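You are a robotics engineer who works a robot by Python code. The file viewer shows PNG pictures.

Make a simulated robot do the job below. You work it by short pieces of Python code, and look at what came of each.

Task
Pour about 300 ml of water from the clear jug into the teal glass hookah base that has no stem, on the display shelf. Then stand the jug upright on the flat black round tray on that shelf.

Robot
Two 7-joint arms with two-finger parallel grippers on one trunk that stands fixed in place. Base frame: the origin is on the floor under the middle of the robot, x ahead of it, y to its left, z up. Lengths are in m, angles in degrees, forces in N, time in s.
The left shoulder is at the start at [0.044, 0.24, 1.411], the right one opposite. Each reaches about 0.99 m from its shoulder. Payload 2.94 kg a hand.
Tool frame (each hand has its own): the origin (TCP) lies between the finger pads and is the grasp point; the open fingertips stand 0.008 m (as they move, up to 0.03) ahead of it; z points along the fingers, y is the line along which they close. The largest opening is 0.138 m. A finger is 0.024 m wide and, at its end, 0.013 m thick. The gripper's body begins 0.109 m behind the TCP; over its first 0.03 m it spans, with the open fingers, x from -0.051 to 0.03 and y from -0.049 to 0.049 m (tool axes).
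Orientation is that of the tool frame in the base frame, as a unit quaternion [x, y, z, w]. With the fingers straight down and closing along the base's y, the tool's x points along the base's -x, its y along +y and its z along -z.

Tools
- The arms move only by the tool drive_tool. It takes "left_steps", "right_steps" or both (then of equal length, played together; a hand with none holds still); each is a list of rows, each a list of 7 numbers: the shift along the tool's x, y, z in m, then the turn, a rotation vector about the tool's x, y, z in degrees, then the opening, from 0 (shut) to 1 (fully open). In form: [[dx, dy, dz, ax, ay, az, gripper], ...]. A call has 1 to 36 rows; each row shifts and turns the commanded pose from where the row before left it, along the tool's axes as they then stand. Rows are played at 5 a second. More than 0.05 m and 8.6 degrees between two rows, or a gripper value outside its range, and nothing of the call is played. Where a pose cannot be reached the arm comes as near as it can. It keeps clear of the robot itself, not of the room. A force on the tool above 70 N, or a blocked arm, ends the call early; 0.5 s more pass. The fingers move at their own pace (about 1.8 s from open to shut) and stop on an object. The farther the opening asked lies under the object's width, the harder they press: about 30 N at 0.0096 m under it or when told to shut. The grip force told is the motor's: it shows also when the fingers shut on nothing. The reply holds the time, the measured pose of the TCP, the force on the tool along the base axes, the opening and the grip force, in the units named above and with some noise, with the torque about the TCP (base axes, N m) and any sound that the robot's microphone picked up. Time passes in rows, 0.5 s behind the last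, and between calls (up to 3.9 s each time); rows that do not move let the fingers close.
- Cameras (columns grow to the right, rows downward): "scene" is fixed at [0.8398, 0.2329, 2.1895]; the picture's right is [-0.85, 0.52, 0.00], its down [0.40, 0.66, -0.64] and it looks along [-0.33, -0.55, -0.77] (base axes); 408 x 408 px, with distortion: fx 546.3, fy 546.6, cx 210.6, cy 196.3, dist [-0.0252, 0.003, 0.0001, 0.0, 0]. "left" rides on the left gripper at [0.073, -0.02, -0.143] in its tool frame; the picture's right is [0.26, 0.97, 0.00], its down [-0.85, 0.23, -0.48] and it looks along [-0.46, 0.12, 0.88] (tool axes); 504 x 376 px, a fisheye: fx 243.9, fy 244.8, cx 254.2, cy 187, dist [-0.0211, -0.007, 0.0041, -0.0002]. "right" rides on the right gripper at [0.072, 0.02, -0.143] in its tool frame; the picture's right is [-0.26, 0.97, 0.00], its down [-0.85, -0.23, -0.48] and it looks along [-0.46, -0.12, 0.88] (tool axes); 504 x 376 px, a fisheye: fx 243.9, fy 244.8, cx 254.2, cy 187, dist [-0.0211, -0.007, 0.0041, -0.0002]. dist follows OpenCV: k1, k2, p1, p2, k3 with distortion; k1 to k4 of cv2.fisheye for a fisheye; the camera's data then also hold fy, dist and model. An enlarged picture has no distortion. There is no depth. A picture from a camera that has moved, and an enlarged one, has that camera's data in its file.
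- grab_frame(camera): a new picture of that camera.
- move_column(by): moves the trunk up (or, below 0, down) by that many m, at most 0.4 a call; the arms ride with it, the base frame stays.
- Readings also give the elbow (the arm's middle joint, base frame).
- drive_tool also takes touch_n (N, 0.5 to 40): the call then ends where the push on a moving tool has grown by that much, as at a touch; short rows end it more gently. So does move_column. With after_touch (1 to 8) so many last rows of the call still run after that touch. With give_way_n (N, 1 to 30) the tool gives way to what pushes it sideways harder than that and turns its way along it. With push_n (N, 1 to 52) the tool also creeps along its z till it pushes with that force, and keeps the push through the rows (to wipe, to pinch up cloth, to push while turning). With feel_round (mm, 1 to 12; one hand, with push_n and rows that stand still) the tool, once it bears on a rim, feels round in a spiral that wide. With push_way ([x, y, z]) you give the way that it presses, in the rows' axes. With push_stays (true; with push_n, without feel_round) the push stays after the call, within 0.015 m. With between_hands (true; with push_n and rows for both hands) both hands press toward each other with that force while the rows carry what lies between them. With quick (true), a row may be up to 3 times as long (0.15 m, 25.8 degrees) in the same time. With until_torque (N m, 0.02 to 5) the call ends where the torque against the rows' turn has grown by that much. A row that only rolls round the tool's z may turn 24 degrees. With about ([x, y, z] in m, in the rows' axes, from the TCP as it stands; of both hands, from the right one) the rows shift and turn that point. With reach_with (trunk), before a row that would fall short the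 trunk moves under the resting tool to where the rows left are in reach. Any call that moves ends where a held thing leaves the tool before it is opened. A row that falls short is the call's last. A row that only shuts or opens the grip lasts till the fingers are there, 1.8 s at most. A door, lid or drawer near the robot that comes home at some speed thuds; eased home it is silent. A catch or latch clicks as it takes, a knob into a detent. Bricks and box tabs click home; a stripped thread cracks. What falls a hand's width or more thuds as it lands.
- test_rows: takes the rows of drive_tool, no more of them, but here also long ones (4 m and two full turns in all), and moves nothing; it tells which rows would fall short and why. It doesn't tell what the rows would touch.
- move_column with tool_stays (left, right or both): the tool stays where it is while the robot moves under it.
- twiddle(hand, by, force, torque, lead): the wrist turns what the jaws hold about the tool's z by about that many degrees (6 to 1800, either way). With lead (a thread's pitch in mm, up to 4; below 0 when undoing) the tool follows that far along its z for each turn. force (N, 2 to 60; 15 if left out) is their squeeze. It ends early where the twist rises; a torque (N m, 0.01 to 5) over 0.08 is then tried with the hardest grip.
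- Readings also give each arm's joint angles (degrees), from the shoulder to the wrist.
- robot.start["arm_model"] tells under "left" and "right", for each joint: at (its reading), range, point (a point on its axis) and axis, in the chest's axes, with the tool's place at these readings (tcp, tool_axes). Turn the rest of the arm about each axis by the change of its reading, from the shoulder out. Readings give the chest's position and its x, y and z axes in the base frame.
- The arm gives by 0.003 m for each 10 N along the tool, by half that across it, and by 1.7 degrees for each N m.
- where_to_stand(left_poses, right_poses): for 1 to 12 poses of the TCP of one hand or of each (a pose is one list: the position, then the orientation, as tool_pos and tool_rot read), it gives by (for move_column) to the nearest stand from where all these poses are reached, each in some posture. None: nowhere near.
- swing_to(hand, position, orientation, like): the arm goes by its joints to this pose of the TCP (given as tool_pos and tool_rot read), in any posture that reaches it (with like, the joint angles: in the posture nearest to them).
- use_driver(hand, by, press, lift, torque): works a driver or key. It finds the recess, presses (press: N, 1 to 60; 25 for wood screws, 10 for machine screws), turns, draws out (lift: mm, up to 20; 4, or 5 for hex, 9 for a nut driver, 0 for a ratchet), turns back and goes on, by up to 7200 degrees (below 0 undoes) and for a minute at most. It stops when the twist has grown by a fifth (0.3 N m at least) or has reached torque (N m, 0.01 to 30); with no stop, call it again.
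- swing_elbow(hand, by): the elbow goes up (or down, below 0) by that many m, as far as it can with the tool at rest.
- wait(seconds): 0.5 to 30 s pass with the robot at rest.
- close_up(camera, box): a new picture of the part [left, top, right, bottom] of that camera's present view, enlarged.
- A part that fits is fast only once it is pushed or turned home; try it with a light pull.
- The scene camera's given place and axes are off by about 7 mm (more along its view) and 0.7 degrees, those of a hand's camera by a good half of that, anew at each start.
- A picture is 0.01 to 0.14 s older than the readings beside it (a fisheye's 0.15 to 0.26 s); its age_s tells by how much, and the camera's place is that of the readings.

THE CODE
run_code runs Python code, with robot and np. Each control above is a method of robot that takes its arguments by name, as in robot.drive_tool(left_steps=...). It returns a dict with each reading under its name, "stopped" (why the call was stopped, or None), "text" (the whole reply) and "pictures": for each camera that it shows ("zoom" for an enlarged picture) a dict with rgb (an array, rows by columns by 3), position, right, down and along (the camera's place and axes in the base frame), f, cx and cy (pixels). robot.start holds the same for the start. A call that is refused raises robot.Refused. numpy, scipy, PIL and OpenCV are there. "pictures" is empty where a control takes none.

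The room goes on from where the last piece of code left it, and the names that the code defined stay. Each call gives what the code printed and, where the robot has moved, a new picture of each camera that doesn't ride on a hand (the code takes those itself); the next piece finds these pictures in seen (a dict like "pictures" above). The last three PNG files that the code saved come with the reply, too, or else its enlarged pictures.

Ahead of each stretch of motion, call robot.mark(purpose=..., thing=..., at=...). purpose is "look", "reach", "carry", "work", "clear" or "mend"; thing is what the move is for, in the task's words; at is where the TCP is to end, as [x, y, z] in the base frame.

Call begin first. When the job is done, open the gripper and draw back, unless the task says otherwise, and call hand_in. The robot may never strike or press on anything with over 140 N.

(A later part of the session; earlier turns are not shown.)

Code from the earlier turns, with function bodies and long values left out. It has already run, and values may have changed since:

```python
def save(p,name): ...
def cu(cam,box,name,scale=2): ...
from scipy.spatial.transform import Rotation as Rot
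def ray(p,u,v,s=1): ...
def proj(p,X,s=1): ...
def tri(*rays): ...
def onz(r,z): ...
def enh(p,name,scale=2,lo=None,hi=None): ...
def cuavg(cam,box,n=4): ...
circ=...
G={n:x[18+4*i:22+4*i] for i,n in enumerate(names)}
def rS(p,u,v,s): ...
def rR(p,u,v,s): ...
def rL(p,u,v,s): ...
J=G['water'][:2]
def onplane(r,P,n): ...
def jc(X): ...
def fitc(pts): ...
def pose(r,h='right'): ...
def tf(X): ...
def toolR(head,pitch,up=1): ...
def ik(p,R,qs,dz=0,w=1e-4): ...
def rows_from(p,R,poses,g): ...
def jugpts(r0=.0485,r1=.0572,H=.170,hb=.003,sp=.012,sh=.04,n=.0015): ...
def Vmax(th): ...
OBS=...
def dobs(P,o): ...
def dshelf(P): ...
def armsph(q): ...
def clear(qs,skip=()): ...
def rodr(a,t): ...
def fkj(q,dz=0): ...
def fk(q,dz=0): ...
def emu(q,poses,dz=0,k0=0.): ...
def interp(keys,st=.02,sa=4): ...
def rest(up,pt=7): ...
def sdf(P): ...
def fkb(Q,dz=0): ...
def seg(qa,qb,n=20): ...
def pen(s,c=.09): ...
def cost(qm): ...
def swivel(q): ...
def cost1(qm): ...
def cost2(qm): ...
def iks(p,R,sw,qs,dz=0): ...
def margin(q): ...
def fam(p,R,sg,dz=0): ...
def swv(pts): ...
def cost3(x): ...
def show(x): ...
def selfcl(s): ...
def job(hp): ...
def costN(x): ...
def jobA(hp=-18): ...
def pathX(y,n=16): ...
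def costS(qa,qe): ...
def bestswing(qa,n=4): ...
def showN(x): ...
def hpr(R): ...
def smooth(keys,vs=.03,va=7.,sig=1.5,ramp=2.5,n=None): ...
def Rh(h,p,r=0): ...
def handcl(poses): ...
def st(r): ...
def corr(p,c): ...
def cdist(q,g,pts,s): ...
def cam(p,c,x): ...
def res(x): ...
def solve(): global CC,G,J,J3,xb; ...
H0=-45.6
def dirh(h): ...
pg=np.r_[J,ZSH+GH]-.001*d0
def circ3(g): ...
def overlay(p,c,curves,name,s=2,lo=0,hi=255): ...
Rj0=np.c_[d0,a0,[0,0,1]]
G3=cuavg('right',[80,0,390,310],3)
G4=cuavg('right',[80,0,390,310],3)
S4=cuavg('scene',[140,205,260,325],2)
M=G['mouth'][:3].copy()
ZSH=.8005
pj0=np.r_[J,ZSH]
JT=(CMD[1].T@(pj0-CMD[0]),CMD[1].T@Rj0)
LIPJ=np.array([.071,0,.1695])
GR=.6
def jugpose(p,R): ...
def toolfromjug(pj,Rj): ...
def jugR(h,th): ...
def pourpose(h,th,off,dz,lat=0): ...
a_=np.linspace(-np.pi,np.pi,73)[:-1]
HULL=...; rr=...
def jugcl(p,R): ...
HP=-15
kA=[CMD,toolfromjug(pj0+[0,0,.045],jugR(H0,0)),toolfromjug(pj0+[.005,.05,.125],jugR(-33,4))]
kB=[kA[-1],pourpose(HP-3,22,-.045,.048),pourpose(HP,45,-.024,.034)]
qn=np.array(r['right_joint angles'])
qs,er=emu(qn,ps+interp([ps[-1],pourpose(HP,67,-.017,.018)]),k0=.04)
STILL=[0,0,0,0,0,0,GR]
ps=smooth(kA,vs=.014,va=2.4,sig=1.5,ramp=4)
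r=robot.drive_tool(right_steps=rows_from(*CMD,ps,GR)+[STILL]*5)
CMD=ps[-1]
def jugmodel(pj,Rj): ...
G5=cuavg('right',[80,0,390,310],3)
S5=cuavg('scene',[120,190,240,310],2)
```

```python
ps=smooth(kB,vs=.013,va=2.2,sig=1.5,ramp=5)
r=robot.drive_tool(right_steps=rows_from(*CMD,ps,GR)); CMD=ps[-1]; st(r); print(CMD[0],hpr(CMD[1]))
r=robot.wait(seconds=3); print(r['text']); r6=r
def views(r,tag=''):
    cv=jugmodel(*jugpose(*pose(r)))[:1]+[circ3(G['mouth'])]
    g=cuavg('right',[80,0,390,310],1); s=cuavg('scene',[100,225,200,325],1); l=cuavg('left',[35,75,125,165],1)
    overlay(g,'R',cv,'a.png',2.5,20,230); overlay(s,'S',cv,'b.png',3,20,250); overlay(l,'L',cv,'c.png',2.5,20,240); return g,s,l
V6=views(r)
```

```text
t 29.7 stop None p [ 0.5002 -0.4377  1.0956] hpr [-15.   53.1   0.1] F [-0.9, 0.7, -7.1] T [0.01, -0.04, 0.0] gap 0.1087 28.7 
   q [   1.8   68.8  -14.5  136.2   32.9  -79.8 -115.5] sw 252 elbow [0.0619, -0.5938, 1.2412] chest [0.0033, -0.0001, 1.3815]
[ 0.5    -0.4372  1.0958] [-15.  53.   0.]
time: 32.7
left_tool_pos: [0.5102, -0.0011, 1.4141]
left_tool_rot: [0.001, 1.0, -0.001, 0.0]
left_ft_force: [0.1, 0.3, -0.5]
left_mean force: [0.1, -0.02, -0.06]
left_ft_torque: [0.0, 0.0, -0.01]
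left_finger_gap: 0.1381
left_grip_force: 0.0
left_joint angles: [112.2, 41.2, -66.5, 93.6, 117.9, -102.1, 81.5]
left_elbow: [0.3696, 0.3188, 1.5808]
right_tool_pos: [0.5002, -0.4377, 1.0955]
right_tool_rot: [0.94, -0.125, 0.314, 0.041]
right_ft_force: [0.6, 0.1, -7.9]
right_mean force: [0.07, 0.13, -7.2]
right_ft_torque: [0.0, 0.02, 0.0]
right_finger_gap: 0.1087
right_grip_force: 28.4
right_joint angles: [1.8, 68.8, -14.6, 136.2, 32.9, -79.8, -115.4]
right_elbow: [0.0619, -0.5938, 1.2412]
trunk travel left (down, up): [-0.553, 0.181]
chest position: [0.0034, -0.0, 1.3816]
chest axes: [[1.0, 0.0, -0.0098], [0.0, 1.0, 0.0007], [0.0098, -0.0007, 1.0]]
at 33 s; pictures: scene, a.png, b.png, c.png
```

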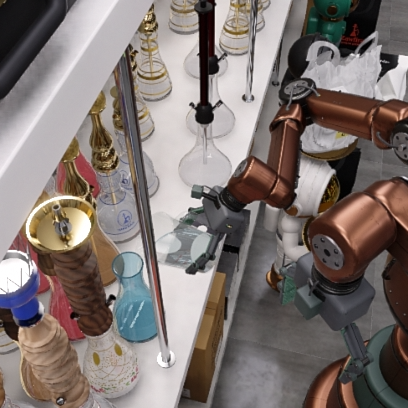

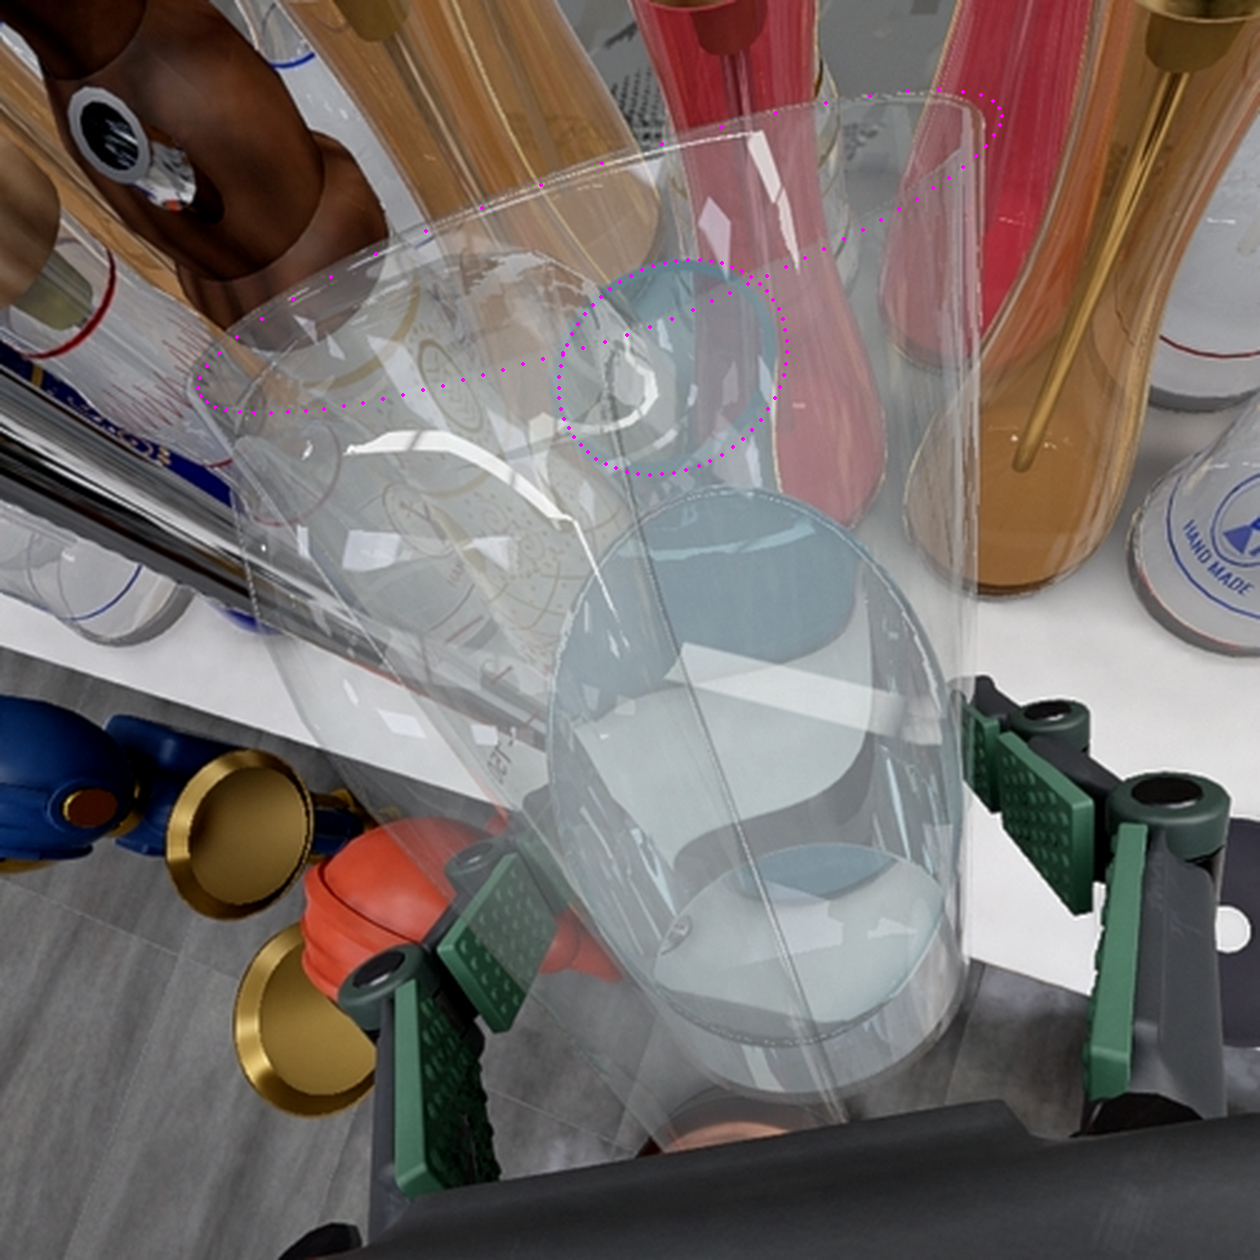

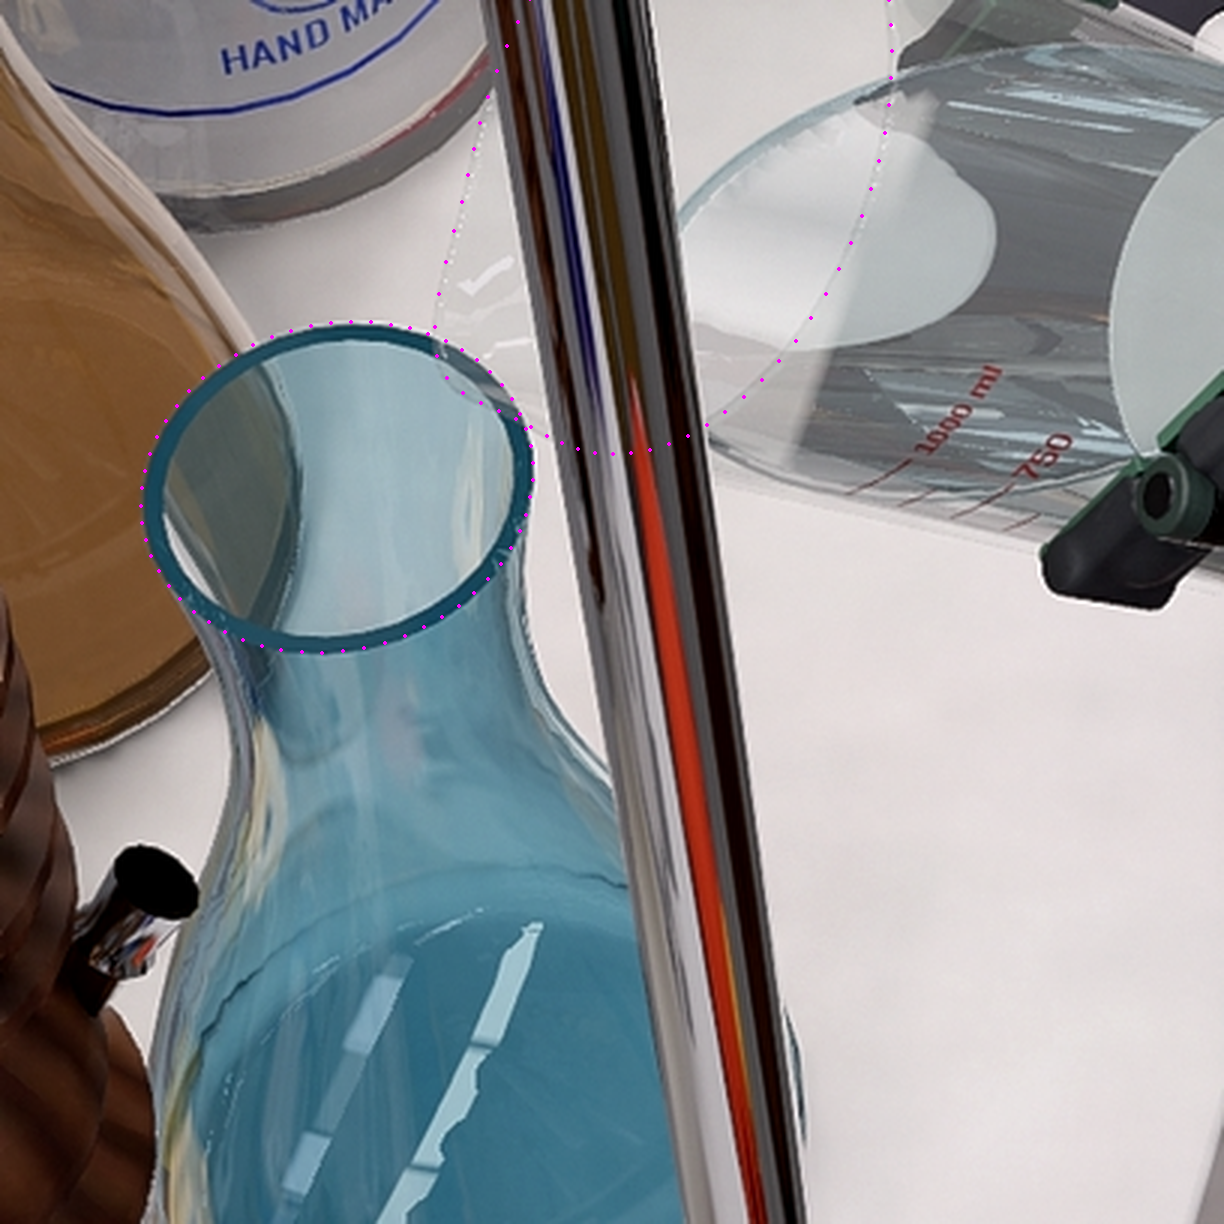

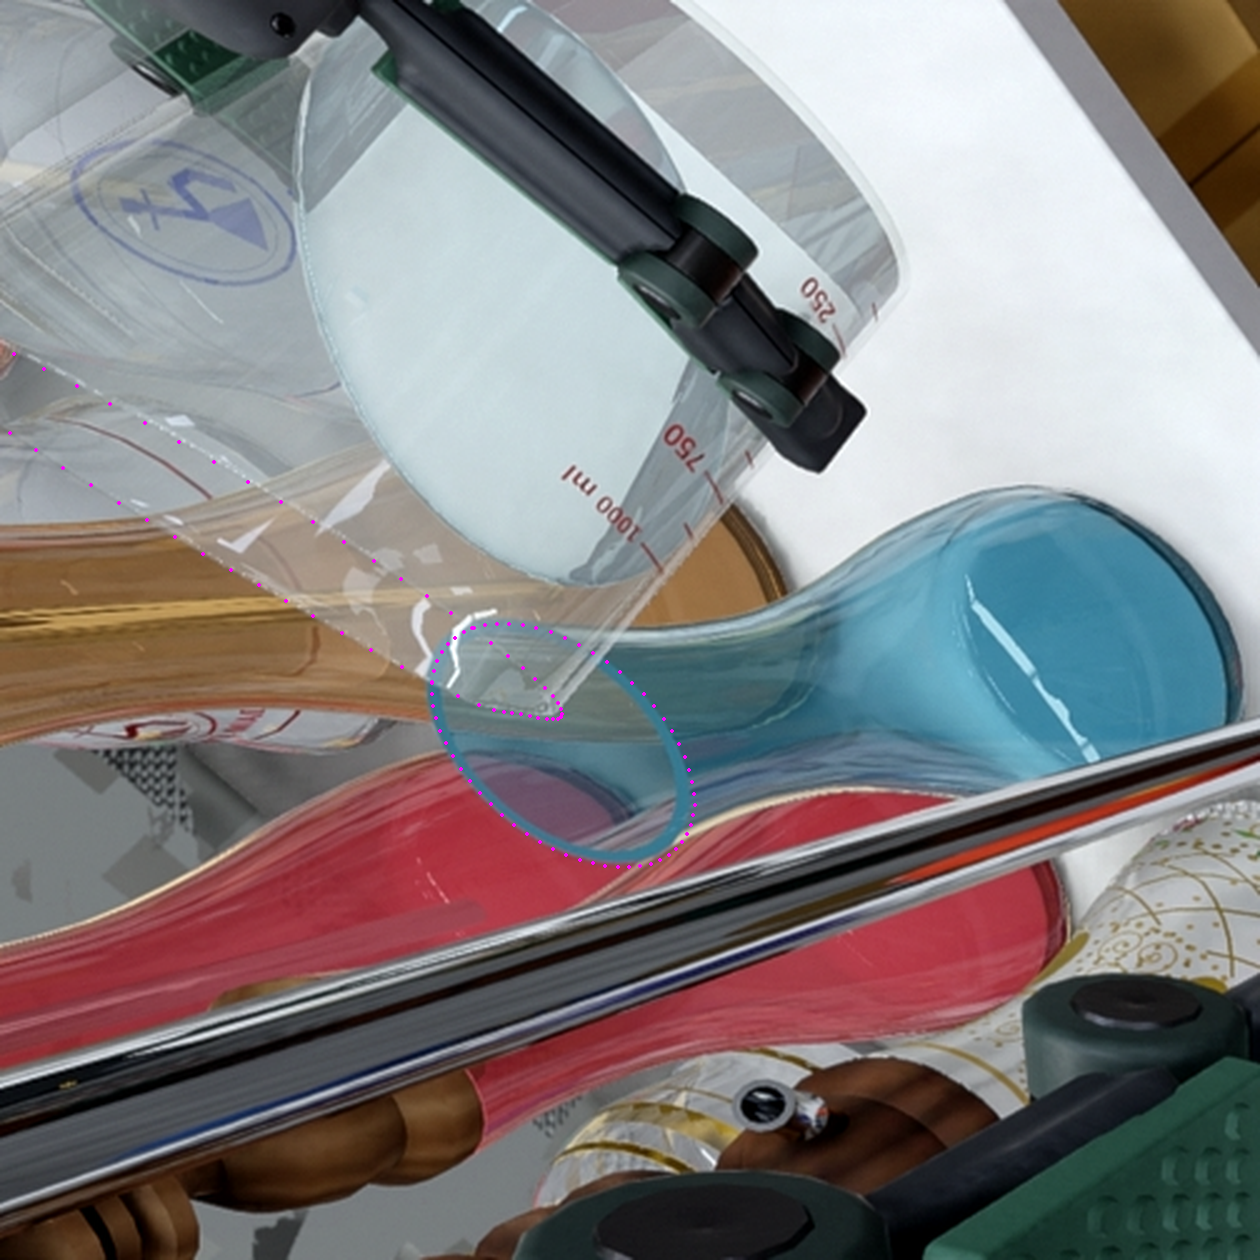

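```python
W0=7.23
def PP(th): return pourpose(HP,th,np.interp(th,[45,51,54],[-.024,-.014,-.013]),np.interp(th,[45,51,55,62],[.034,.027,.024,.020]))
def tiltof(r): return np.degrees(np.arccos(jugpose(*pose(r))[1][2,2]))
v=np.interp(np.arange(36),[0,2,9,16,35],[.25,.65,.6,.28,.24]); ths=45+np.cumsum(v)/v.sum()*13
ps=[PP(t) for t in ths]; print(ths.round(1),min(jugcl(*p)['teal'] for p in ps[::3]))
robot.mark(purpose='work',thing='pour water from the clear jug into the teal glass hookah base',at=PP(64)[0].tolist())
r=robot.drive_tool(right_steps=rows_from(*CMD,ps,GR)); CMD=ps[-1]; TH=58
l7=robot.close_up(camera='left',box=[35,75,135,175])['pictures']['zoom']; s7=robot.close_up(camera='scene',box=[100,225,220,345])['pictures']['zoom']; g7=robot.close_up(camera='right',box=[80,0,390,310])['pictures']['zoom']
st(r); print(tiltof(r))
r=robot.wait(seconds=1); print(r['time'],r['right_mean force'],[k for k in r if 'sound' in k or 'heard' in k])
enh(l7,'a.png',2.5,20,240); enh(s7,'b.png',3,20,250); enh(g7,'c.png',2.5,20,230)
```

```text
[45.2 45.7 46.3 46.9 47.5 48.1 48.7 49.3 49.9 50.5 51.  51.5 51.9 52.3 52.7 53.  53.3 53.5 53.8 54.1 54.3 54.6 54.8 55.1 55.4 55.6 55.9 56.1 56.3
 56.6 56.8 57.1 57.3 57.5 57.8 58. ] 0.014
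t 40.0 stop None p [ 0.5082 -0.4409  1.1101] hpr [-14.7  65.8   0.5] F [-0.1, 0.1, -7.5] T [0.02, 0.05, -0.03] gap 0.1087 28.4 
   q [  13.6   72.   -14.5  130.3   54.7  -88.1 -119.1] sw 252 elbow [0.1078, -0.5979, 1.2735] chest [0.0035, 0.0001, 1.3816]
57.7952345197919
41.1 [0.0, 0.27, -7.19] []
at 41 s; pictures: scene, a.png, b.png, c.png
```

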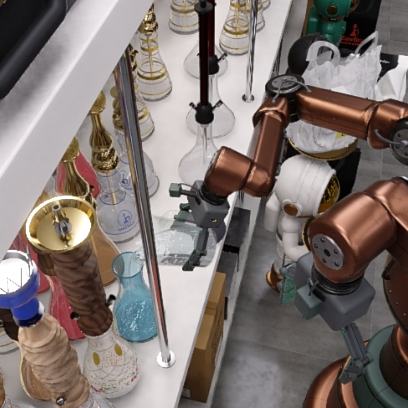

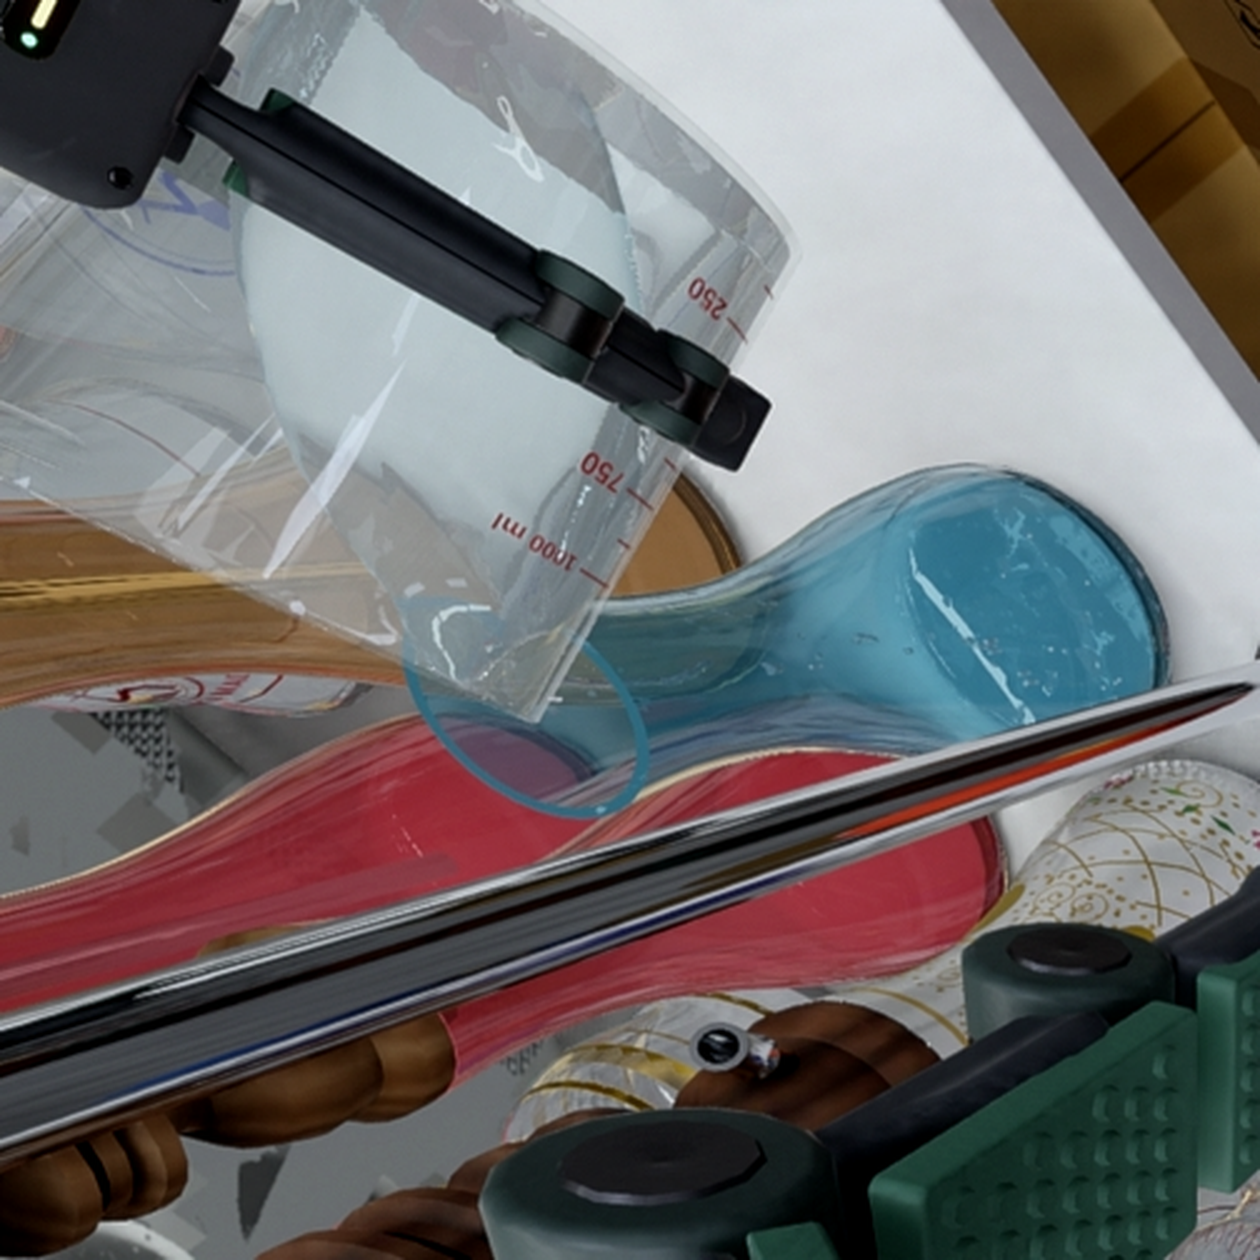

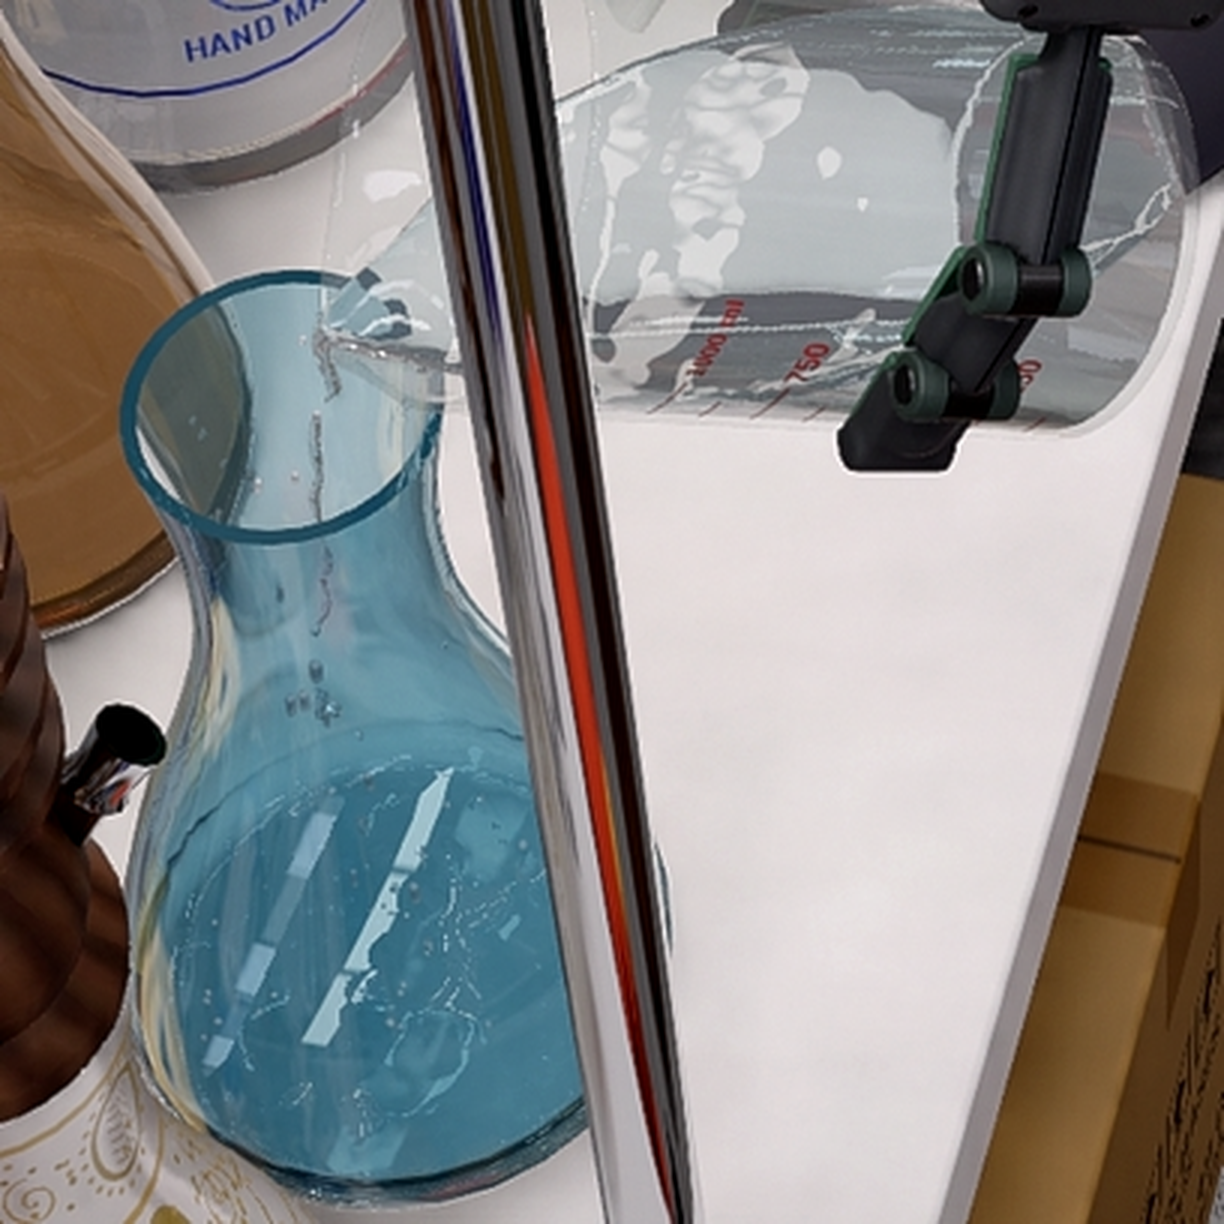

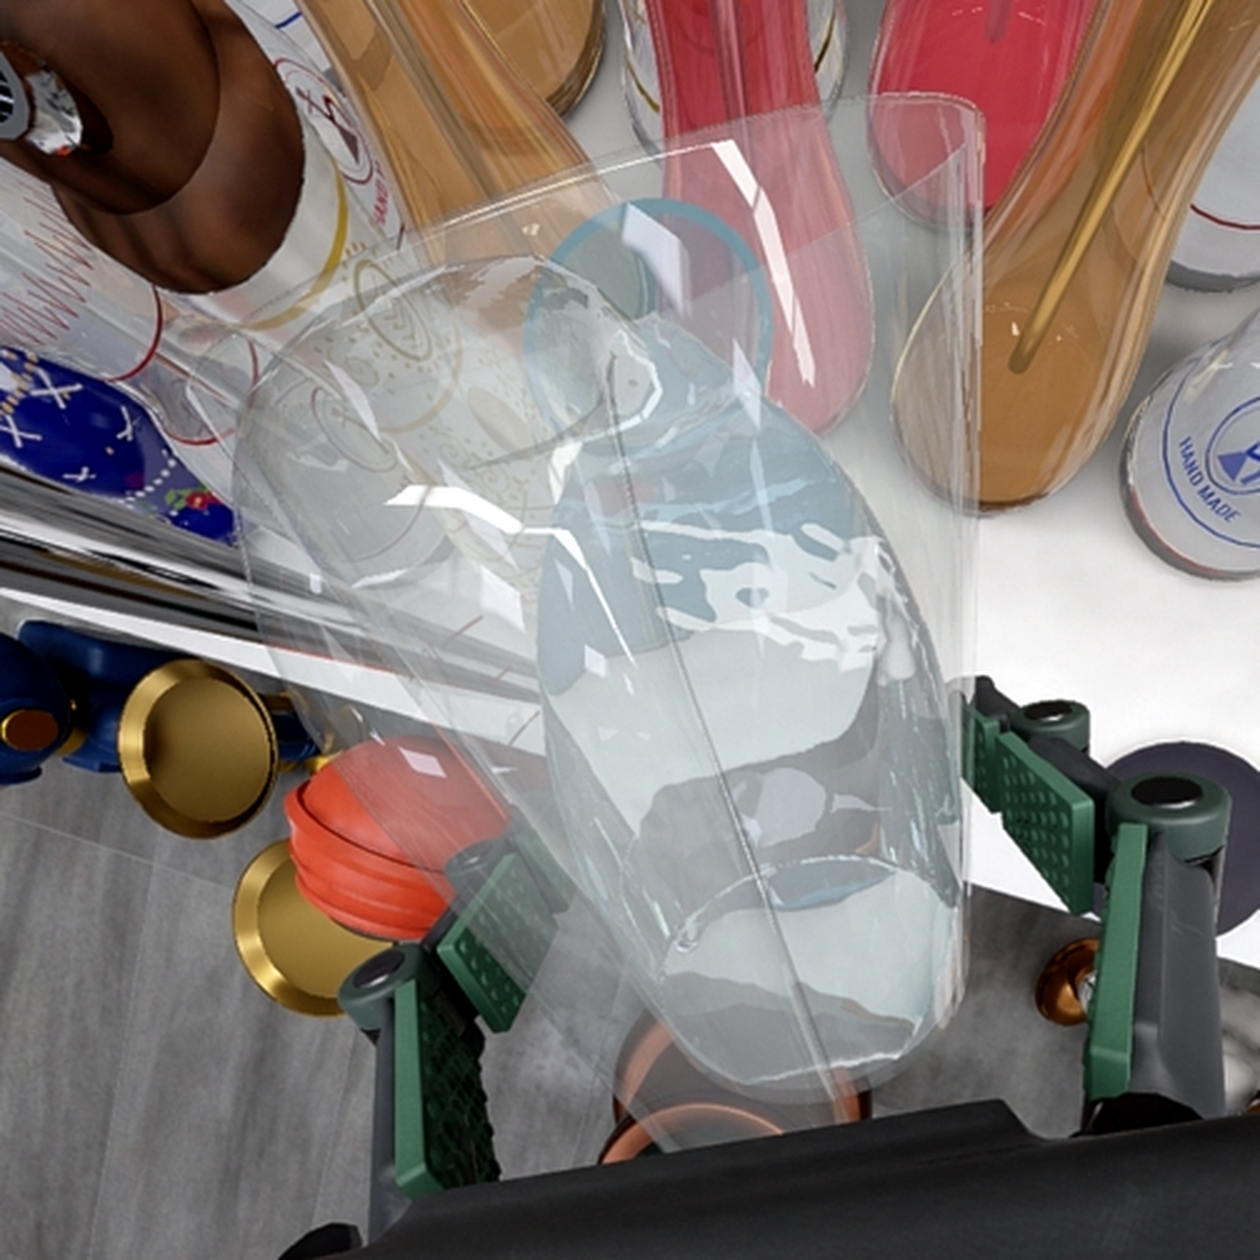

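```python
LOG=[]
def tilt(to,n,still=0):
    global CMD,TH,r
    v=np.minimum(1,np.minimum(np.arange(n)+.5,n-np.arange(n)-.5)/2); ths=TH+np.cumsum(v)/v.sum()*(to-TH); ps=[PP(t) for t in ths]
    r=robot.drive_tool(right_steps=rows_from(*CMD,ps,GR)+[STILL]*still); CMD=ps[-1]; TH=to; print('tilt',round(tiltof(r),2),r['time'],r['stopped'],r['right_ft_force'])
def weigh(s):
    global r
    r=robot.wait(seconds=s); ml=(W0+r['right_mean force'][2])/9.81*1000; LOG.append((r['time']-s/2,TH,ml,s)); print('  t %.1f tilt %.1f out %.0f ml'%(r['time'],tiltof(r),ml)); return ml
tilt(64,24)
l8=robot.close_up(camera='left',box=[35,75,135,175])['pictures']['zoom']; s8=robot.close_up(camera='scene',box=[100,225,220,345])['pictures']['zoom']
for i in range(2):
    if weigh(1.5)>285: tilt(56,8); break
s9=robot.close_up(camera='scene',box=[100,225,220,345])['pictures']['zoom']
enh(l8,'a.png',2.5,20,240); enh(s8,'b.png',3,20,250); enh(s9,'c.png',3,20,250)
```

```text
tilt 64.35 50.3 None [-0.5, 0.3, -5.9]
  t 52.0 tilt 64.2 out 159 ml
  t 53.5 tilt 64.2 out 171 ml
at 54 s; pictures: scene, a.png, b.png, c.png
```

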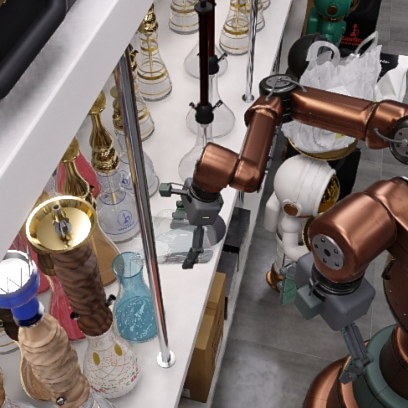

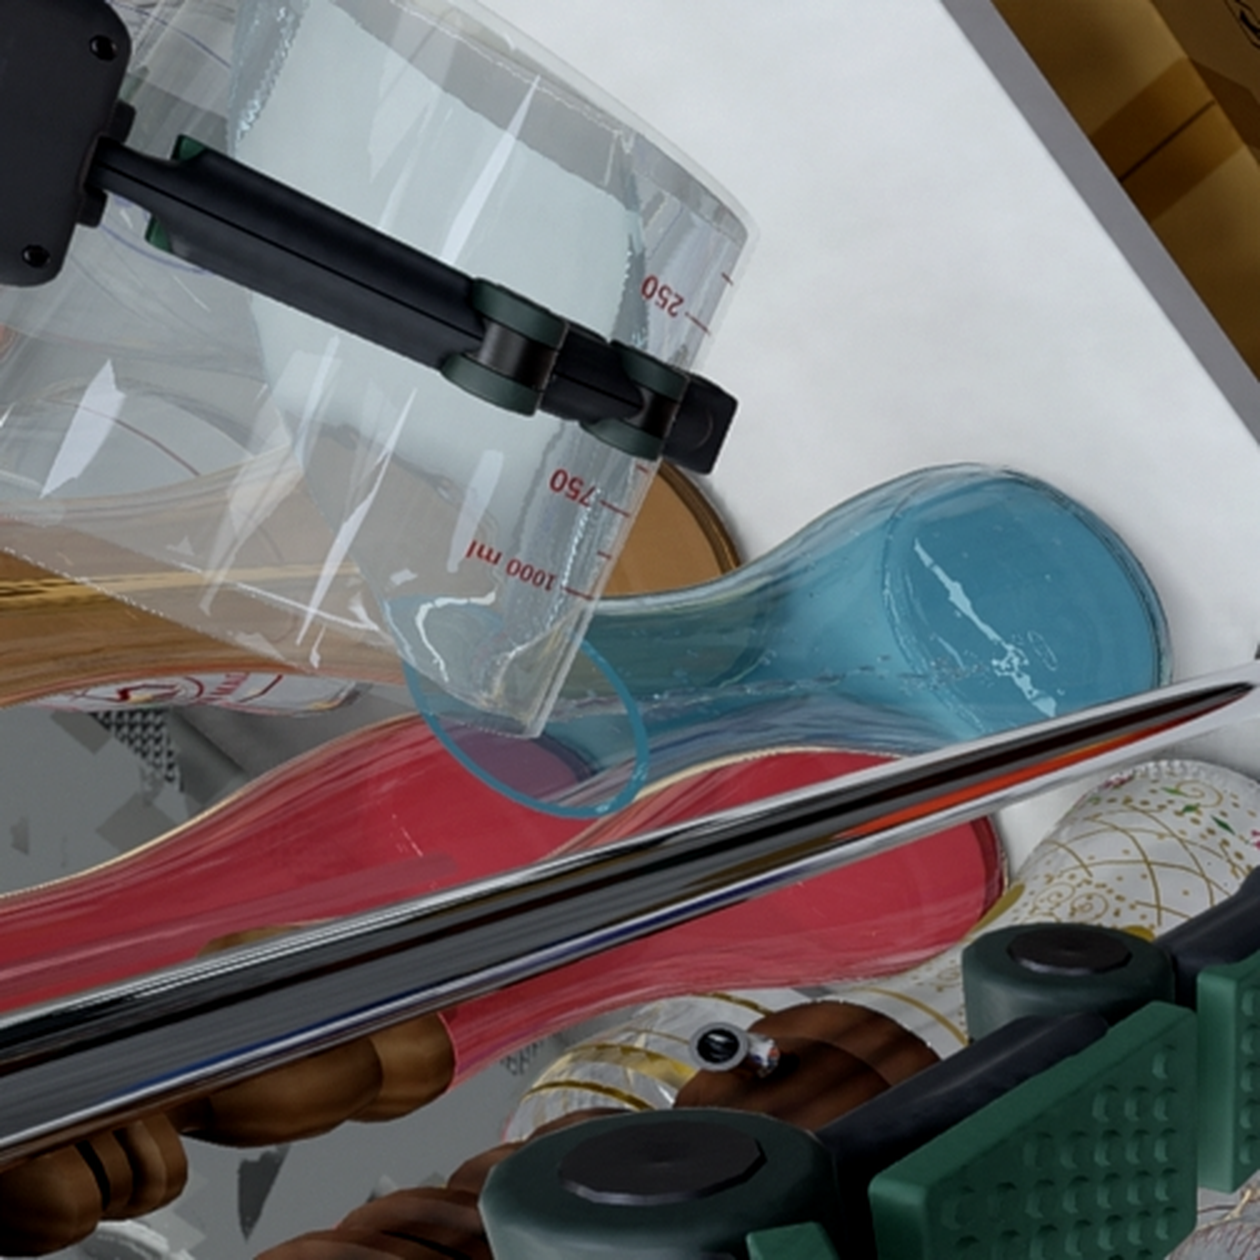

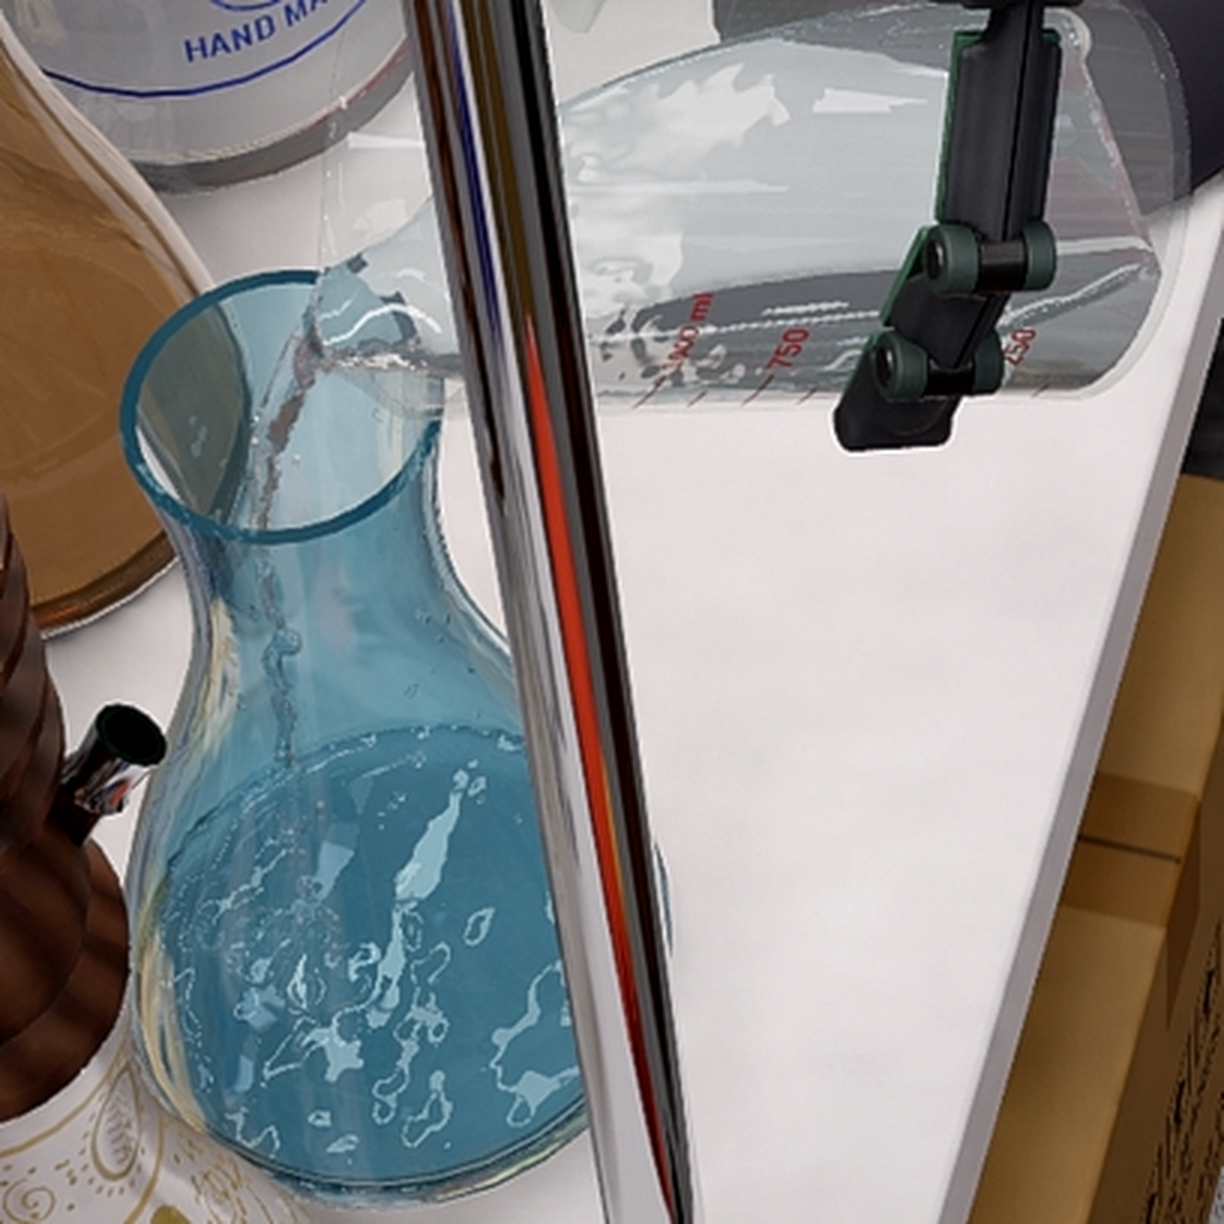

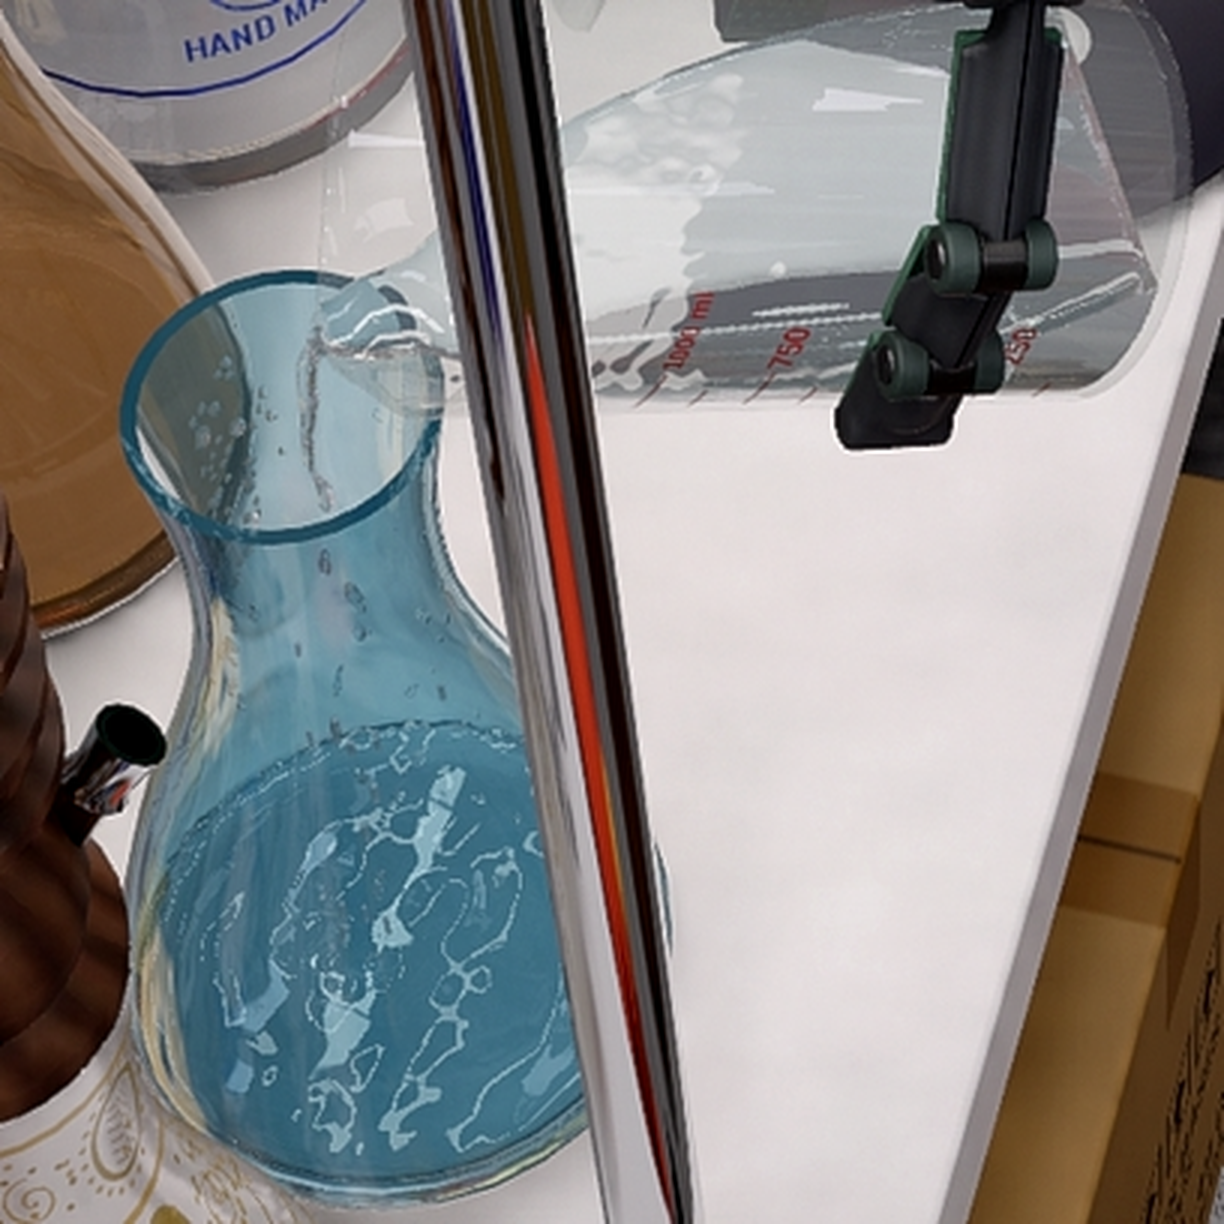

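```python
JP,dv=jugpts(r0=.0484,r1=.0571,H=.1695,hb=.003,sp=.0117,sh=.04)
print('V start',(JP[:,1]<G['water'][2]-ZSH).sum()*dv)
def volchord(p,uvs,s,r):
    pj,Rj=jugpose(*pose(r)); out=[]
    for uv in uvs:
        X=onplane(rS(p,*uv,s),pj+Rj[:,2]*.003,Rj[:,2]); zz=pj[2]+JP[:,0]*Rj[2,0]+JP[:,1]*Rj[2,2]
        out.append((round((zz<X[2]).sum()*dv),round(float(X[2]-(pj+Rj@LIPJ)[2]),4),(Rj.T@(X-pj)).round(4)))
    return out
print(volchord(s8,[(1088,85),(1150,245)],3,r)); print(volchord(s9,[(1068,68),(1150,270)],3,r))
s10=cuavg('scene',[155,210,230,285],1); enh(s10,'a.png',3,60,250)
l10=cuavg('left',[35,45,135,145],1); enh(l10,'b.png',2.5,40,240)
```

```text
V start 605.809125
[(342, 0.005, array([-0.0149, -0.0175,  0.003 ])), (368, 0.0068, array([-0.017 ,  0.0319,  0.003 ]))]
[(277, 0.0002, array([-0.0096, -0.027 ,  0.003 ])), (326, 0.0039, array([-0.0137,  0.0367,  0.003 ]))]
at 58 s; pictures: a.png, b.png
```

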